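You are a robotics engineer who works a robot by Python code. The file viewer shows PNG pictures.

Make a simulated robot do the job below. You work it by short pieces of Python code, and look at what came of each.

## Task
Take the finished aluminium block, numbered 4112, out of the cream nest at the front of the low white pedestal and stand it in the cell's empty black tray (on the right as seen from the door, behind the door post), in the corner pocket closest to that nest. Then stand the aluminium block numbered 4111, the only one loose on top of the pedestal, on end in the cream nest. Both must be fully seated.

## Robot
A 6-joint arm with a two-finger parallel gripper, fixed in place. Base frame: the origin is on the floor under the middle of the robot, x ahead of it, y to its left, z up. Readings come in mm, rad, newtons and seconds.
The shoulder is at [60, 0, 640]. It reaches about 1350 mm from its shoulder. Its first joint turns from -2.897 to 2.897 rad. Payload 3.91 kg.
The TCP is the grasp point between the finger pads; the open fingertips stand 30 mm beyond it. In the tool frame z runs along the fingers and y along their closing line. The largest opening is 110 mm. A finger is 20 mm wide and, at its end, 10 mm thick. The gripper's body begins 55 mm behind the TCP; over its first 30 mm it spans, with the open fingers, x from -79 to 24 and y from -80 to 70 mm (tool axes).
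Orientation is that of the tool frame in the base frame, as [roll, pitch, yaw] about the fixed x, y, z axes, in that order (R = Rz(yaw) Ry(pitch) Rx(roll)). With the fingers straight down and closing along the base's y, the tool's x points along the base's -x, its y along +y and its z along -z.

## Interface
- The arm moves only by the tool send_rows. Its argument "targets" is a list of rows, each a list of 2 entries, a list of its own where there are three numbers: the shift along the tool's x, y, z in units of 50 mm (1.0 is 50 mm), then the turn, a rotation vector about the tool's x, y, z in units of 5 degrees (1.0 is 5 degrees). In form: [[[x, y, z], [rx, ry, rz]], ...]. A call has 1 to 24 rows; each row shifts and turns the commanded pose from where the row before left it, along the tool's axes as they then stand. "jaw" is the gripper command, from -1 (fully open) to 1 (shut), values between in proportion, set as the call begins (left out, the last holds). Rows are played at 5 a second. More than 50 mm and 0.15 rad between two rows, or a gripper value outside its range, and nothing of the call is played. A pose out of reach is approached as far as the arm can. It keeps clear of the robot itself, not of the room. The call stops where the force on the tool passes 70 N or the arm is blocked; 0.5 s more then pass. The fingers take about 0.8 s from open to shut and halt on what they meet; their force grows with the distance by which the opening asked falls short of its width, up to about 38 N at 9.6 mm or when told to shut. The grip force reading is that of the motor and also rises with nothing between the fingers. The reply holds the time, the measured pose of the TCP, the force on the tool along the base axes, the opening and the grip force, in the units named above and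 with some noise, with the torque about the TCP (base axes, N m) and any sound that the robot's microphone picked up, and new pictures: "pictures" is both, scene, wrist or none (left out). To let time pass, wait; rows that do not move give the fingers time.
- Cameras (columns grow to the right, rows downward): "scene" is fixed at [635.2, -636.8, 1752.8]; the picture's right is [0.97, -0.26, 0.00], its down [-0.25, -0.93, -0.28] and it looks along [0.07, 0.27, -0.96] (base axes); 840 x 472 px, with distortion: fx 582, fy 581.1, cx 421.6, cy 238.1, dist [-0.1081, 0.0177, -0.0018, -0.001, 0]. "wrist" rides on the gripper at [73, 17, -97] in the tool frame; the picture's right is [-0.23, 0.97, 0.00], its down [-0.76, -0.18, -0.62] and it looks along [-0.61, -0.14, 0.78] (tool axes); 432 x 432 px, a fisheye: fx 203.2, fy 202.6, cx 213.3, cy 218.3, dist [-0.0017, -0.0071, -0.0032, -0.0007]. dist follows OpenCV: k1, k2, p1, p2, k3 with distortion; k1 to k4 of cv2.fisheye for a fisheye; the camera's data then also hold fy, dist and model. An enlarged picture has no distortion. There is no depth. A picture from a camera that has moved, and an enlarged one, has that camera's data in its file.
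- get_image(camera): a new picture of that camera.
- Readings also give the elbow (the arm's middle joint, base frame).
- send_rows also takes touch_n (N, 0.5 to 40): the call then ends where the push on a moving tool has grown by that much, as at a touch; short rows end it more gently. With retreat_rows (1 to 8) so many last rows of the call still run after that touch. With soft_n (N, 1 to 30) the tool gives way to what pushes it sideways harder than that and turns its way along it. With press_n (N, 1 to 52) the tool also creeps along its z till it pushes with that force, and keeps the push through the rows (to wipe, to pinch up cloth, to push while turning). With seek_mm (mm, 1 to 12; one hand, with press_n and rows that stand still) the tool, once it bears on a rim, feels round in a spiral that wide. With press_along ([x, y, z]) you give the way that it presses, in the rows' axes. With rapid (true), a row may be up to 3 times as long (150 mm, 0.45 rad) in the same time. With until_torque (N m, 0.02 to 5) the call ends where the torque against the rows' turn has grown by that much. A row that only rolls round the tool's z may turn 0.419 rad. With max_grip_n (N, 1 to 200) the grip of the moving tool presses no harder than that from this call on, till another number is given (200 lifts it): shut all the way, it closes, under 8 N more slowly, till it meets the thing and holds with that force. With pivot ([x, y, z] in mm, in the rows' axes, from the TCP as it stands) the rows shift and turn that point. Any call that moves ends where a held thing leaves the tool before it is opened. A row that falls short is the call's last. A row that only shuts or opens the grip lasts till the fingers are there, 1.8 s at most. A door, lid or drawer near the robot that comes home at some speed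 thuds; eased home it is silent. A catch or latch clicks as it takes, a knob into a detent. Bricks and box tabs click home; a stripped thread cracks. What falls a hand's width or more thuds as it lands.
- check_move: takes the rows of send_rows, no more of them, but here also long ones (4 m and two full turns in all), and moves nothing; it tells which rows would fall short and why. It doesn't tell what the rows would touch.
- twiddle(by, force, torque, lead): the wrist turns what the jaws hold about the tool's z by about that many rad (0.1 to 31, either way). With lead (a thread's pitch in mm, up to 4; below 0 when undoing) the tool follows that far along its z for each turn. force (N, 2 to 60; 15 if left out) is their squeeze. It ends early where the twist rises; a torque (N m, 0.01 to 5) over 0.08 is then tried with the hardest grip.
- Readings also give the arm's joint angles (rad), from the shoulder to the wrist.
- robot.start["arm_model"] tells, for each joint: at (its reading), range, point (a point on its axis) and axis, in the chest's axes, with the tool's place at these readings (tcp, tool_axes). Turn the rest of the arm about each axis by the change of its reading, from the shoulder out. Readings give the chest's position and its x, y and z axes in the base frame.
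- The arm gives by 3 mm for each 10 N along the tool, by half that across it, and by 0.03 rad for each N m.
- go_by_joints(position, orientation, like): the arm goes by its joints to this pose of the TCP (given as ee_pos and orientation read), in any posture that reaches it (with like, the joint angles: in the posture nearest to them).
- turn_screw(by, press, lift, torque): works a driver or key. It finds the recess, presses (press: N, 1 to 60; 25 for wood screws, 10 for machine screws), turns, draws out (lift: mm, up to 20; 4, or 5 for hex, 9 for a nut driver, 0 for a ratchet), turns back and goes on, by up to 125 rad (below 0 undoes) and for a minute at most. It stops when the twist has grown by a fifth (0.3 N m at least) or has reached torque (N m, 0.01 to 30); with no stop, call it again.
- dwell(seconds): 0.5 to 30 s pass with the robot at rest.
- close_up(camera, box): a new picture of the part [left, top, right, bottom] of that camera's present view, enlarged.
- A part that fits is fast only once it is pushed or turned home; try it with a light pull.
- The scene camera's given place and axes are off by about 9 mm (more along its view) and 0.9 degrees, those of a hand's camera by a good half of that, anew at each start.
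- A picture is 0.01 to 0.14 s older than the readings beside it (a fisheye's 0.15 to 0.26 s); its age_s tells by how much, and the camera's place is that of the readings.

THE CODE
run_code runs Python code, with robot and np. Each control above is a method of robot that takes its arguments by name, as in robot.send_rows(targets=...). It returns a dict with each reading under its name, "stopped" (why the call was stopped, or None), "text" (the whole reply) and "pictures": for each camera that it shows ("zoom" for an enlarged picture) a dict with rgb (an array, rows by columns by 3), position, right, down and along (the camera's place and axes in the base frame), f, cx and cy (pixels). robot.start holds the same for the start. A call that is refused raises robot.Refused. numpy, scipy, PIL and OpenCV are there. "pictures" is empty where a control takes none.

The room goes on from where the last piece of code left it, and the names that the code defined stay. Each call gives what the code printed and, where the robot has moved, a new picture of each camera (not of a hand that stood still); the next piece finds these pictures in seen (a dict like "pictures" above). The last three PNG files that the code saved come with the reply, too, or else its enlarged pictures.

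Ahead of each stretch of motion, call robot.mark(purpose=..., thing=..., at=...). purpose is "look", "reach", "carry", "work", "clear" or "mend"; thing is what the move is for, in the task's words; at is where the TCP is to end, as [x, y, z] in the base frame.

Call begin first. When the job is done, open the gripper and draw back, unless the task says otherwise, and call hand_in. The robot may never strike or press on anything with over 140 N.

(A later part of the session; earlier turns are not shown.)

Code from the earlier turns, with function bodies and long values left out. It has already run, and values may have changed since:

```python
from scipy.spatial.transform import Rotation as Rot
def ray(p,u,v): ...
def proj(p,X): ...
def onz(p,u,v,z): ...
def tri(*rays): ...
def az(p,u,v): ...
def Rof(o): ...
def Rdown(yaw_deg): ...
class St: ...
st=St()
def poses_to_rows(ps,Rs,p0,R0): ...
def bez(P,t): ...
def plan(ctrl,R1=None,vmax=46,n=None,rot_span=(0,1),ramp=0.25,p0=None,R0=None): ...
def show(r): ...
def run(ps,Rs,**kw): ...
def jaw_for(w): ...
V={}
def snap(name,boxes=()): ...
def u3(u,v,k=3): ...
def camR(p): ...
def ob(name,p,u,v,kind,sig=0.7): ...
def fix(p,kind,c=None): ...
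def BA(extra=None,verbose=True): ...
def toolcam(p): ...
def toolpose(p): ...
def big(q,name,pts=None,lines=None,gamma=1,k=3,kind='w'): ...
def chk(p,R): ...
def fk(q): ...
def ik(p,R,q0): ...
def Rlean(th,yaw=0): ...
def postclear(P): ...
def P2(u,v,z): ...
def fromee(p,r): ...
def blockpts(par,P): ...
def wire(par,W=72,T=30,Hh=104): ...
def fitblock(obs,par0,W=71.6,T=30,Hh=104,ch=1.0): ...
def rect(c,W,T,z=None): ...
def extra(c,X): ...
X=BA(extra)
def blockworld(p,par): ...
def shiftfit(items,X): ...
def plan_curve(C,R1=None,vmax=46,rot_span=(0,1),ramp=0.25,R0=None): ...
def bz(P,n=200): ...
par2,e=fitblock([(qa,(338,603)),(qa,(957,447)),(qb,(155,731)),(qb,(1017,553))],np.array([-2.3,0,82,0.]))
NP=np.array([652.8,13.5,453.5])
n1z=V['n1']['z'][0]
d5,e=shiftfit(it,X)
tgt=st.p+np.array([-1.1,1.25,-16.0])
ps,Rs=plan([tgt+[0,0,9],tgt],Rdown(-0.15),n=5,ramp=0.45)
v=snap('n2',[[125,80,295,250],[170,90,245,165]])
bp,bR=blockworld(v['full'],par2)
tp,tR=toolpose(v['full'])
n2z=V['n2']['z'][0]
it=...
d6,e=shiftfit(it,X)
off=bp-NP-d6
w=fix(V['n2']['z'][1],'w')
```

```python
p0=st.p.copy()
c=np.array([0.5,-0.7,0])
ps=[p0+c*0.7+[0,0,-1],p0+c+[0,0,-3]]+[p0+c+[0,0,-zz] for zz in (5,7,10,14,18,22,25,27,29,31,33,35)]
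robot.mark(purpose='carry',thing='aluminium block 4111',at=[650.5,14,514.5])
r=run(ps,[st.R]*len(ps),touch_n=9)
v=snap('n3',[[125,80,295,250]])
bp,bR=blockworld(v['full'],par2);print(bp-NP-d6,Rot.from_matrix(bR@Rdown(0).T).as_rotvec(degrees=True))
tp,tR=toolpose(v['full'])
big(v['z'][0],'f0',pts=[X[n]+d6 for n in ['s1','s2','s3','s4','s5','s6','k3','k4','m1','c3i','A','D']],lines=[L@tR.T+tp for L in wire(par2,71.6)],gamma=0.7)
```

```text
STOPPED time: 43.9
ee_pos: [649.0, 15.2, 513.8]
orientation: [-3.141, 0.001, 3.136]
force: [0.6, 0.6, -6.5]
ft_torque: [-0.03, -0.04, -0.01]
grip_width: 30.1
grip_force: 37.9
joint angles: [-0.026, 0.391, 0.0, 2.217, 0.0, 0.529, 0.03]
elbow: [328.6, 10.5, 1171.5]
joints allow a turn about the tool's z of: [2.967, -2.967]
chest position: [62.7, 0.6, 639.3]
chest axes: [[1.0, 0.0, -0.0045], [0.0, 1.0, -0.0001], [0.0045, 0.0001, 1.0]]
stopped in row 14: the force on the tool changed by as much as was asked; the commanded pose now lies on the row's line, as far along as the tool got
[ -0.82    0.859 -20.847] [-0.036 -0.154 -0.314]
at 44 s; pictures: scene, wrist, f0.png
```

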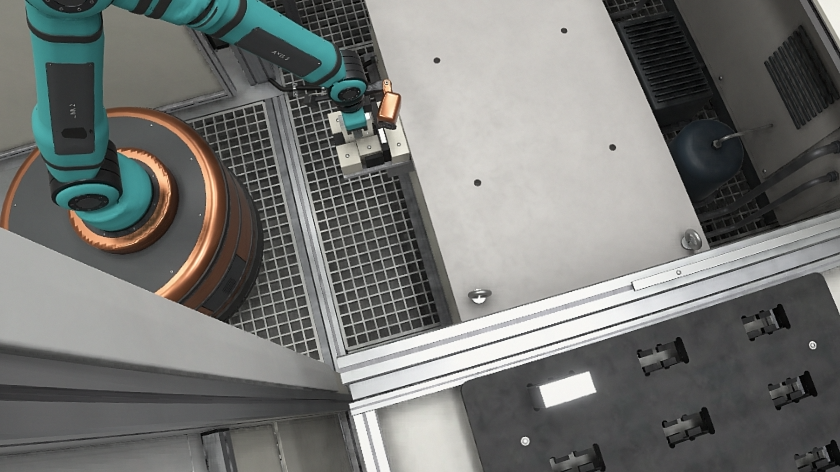

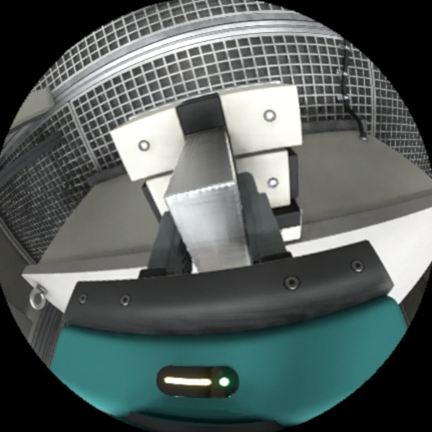

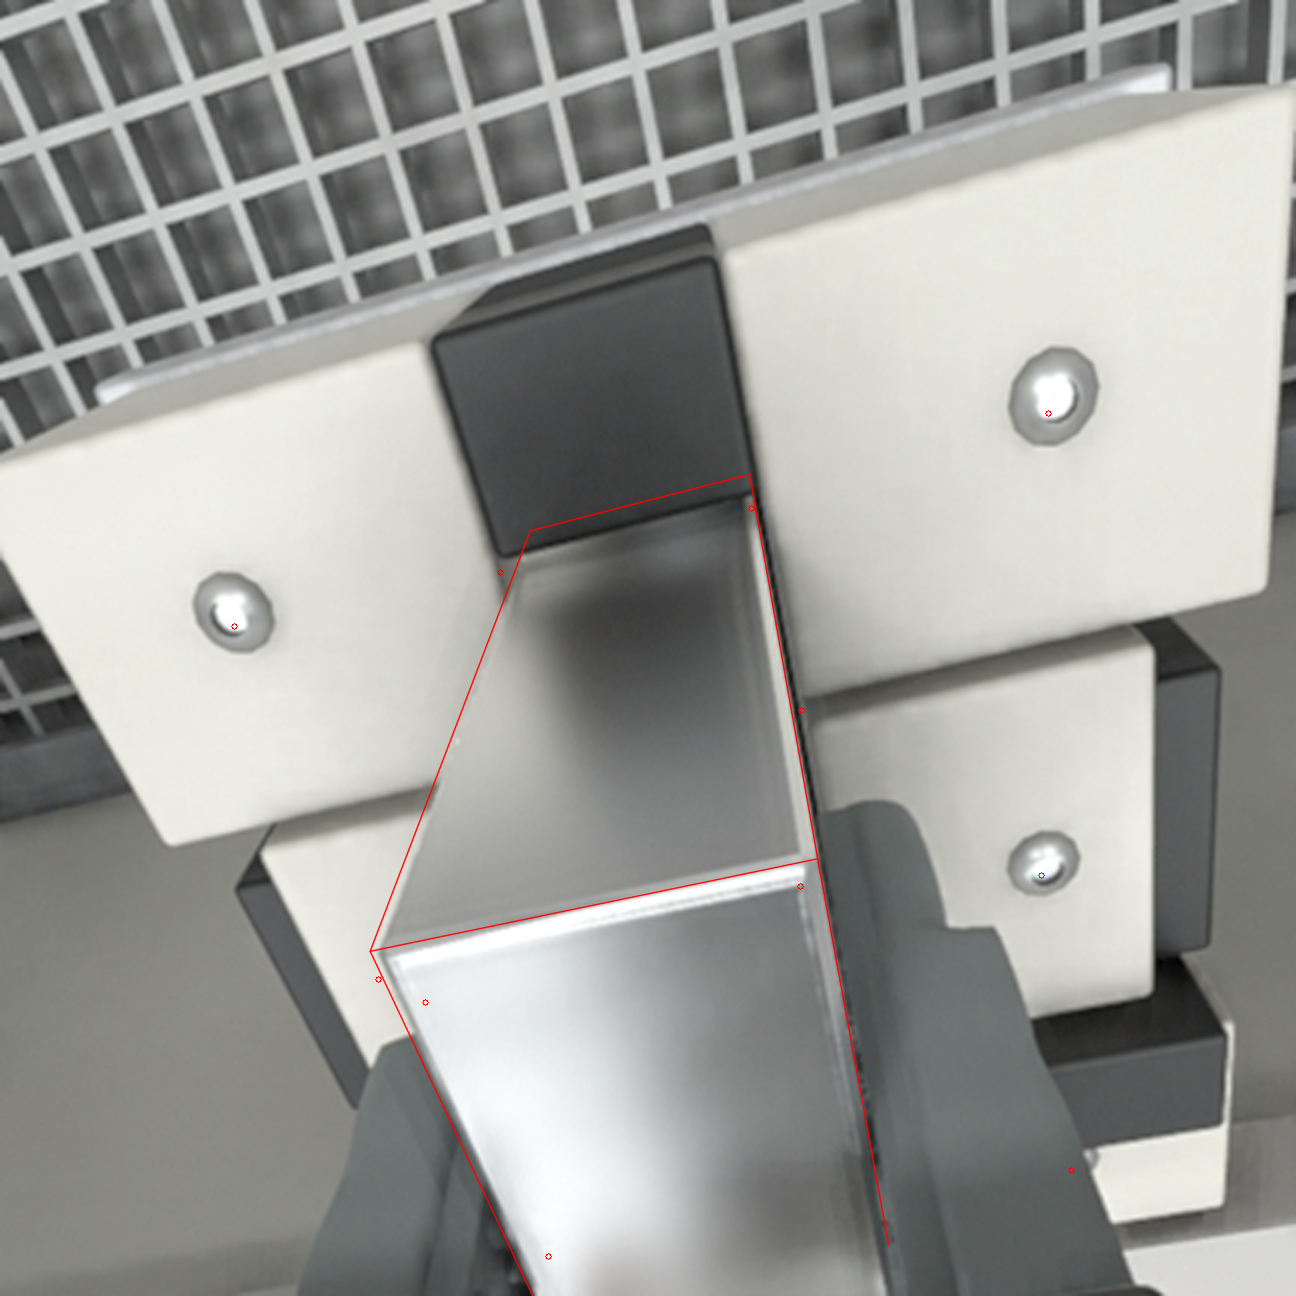

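```python
robot.mark(purpose='clear',thing='aluminium block 4111',at=[645,15,680])
ps,Rs=plan([st.p+[0,0,110],(645,15,680)],None,vmax=36,ramp=0.4)
r=run([st.p]*3+ps,[st.R]*3+Rs,jaw=-1.0)
v=snap('end',[[145,80,265,200]])
big(v['z'][0],'f0',pts=[X[n] for n in ['s1','s2','s3','s4','s5','s6','A','B','C','D']])
ze=robot.close_up(camera='scene',box=[325,95,415,180])['pictures']['zoom'];big(ze,'f1',k=2,kind='s',pts=[X[n] for n in 'ABCD'])
ze2=robot.close_up(camera='scene',box=[440,280,840,472])['pictures']['zoom'];big(ze2,'f2',k=2,kind='s')
```

```text
{'time': 46.9, 'ee_pos': [645.9, 15.8, 682.0], 'orientation': [-3.141, -0.001, 3.136], 'force': [-0.6, -0.2, -0.4], 'ft_torque': [0.01, 0.01, -0.03], 'grip_width': 109.6, 'grip_force': 0.0, 'joint angles': [-0.026, 0.164, 0.0, 2.128, 0.0, 0.846, 0.03], 'stopped': None}
at 47 s; pictures: scene, wrist, f0.png, f1.png, f2.png
```

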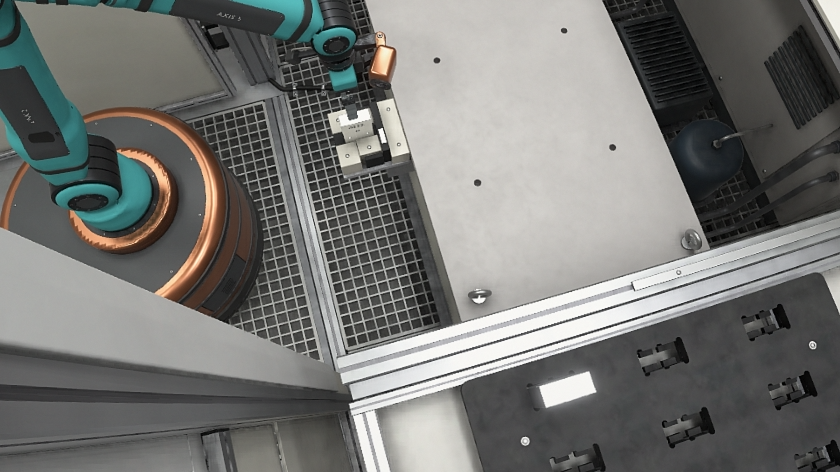

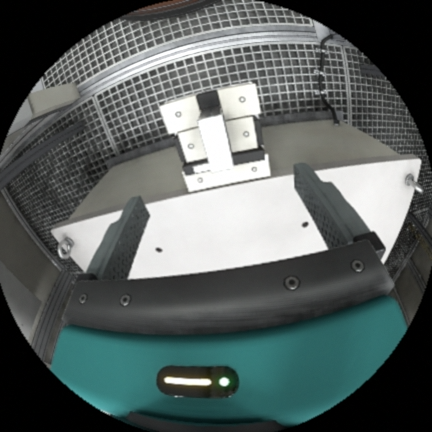

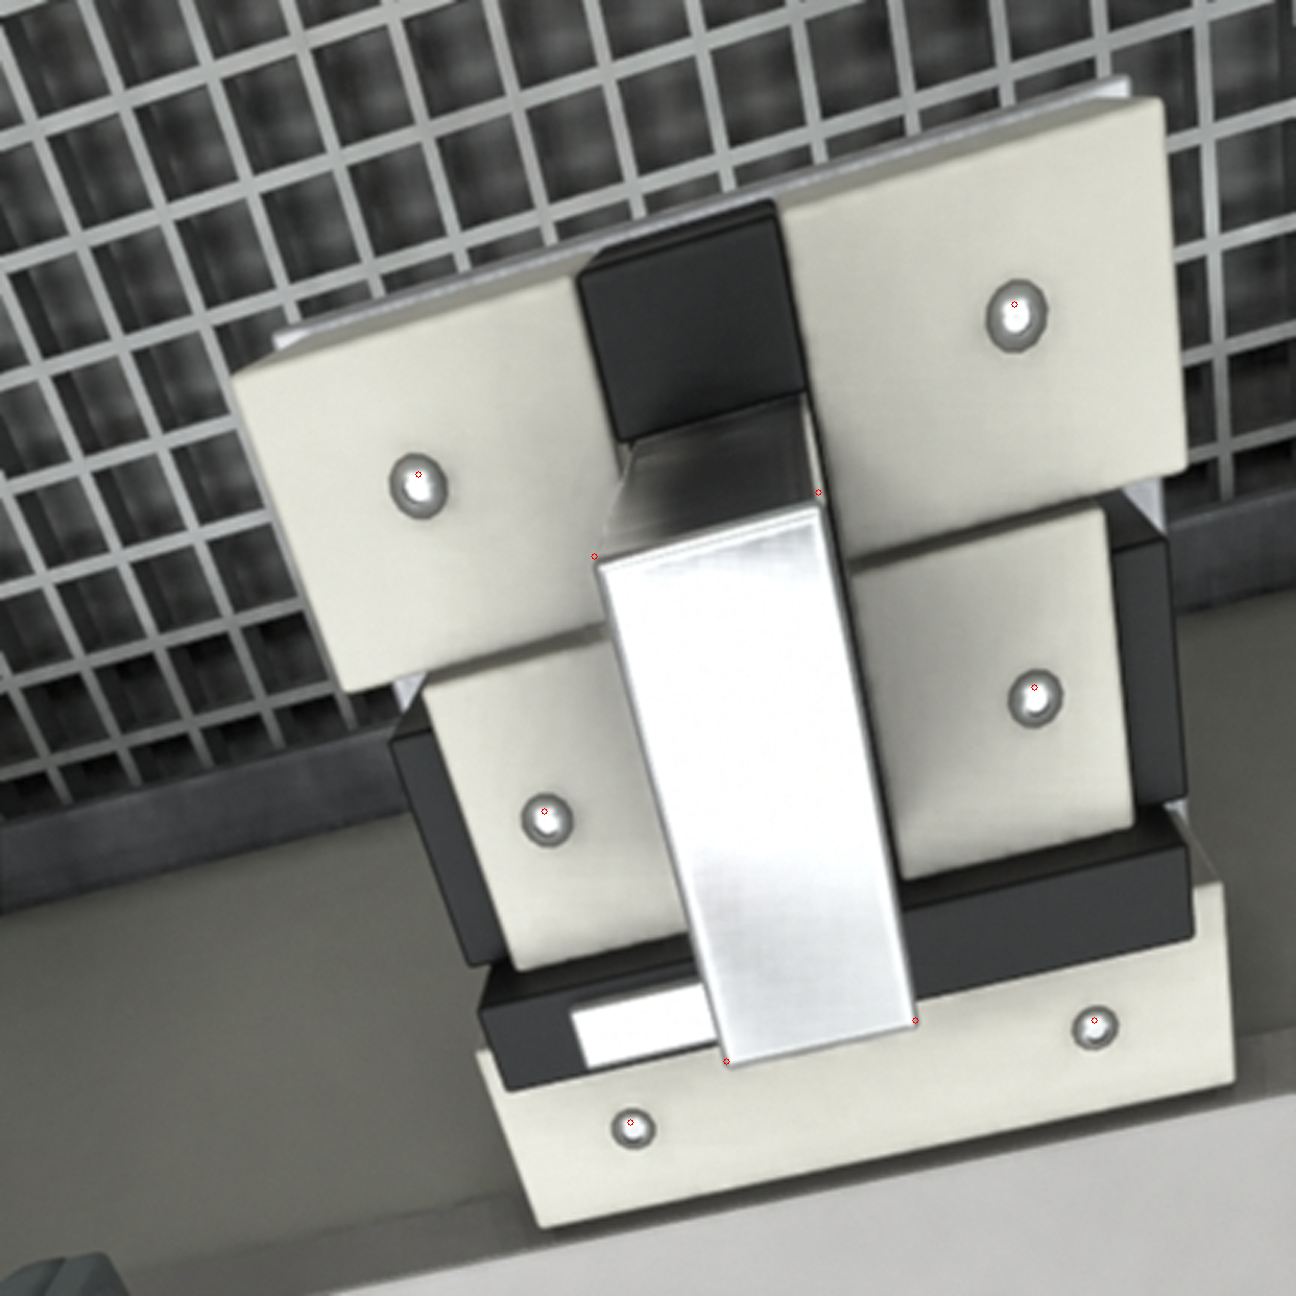

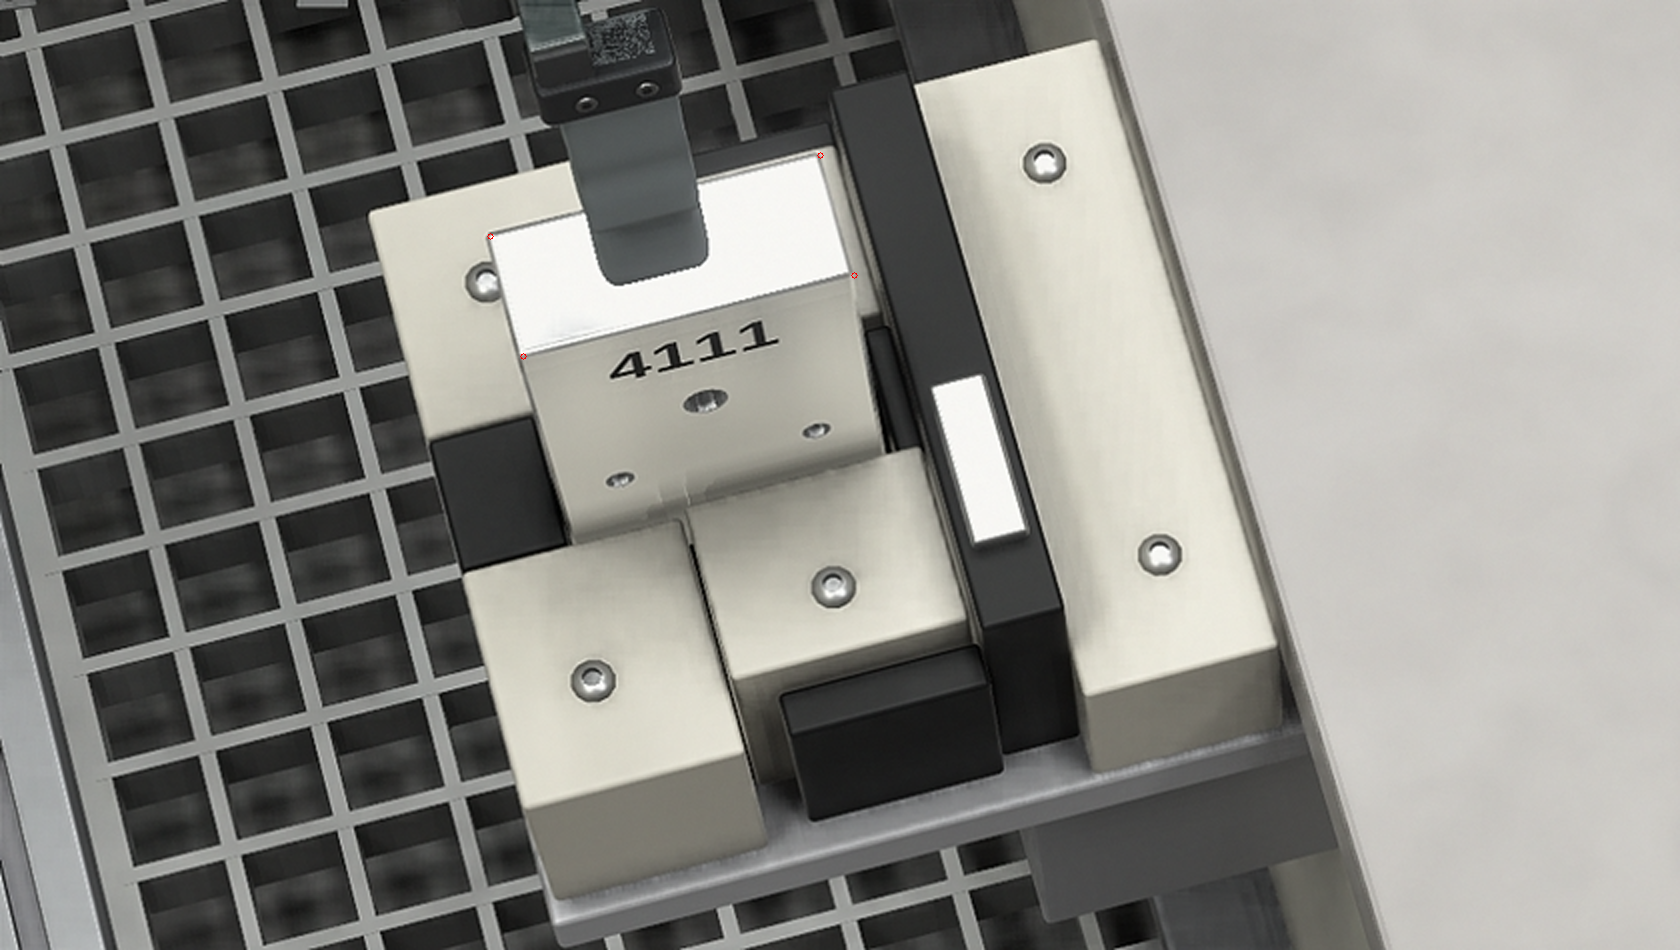

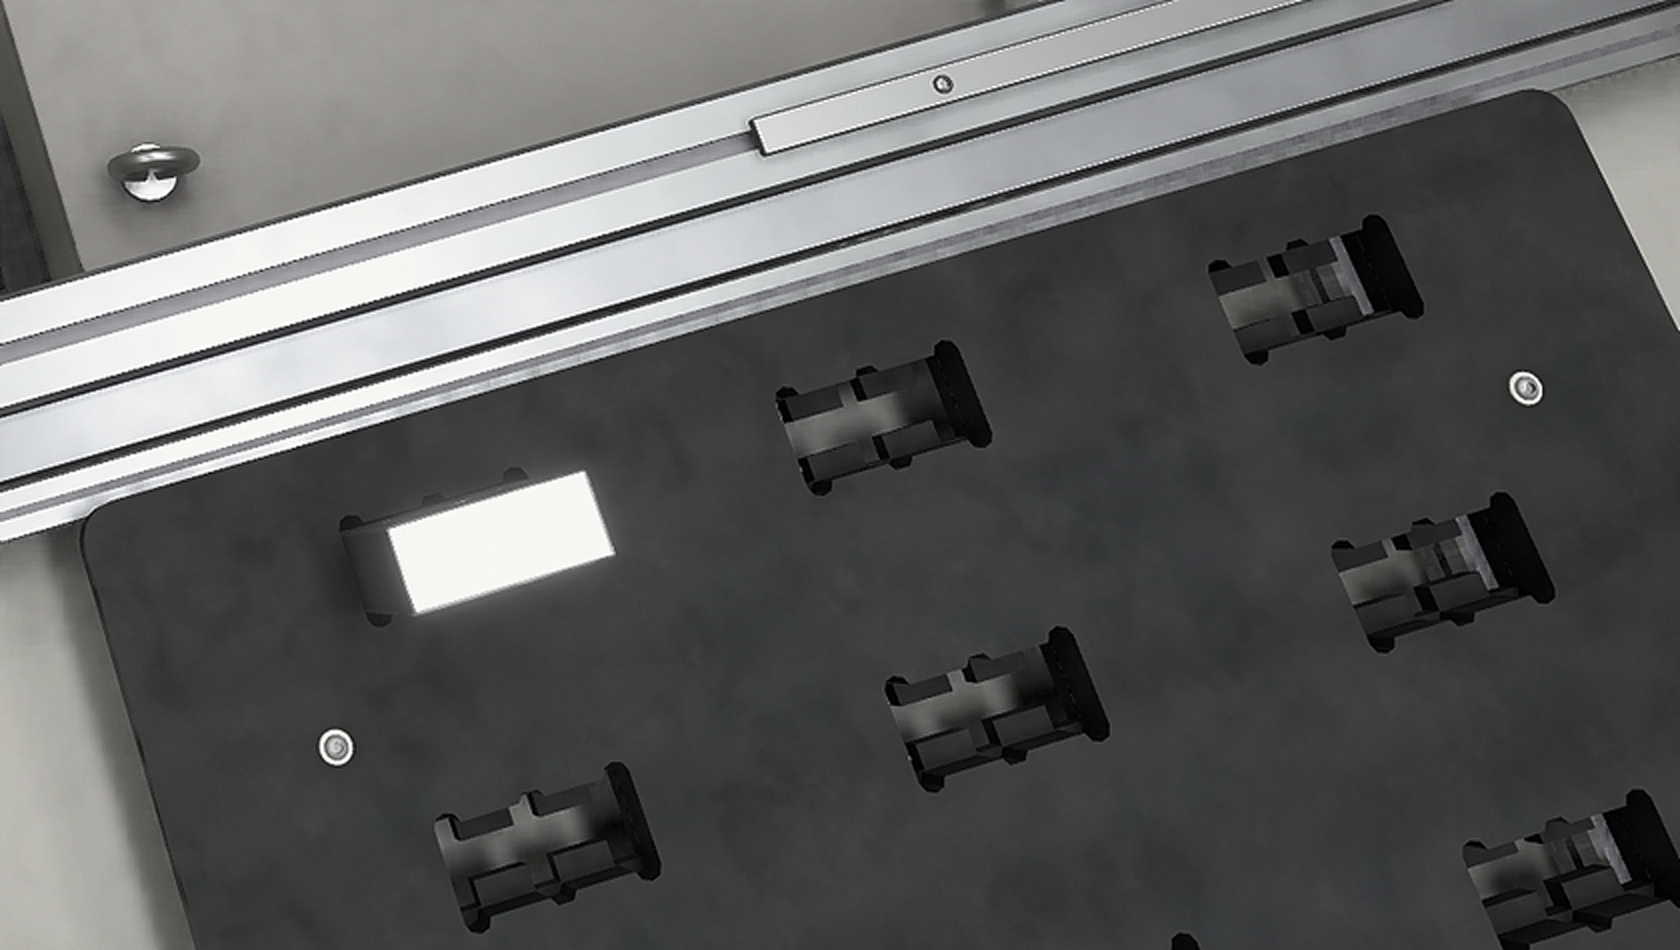

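Request:
hand_in()

```text
Handed in.
```

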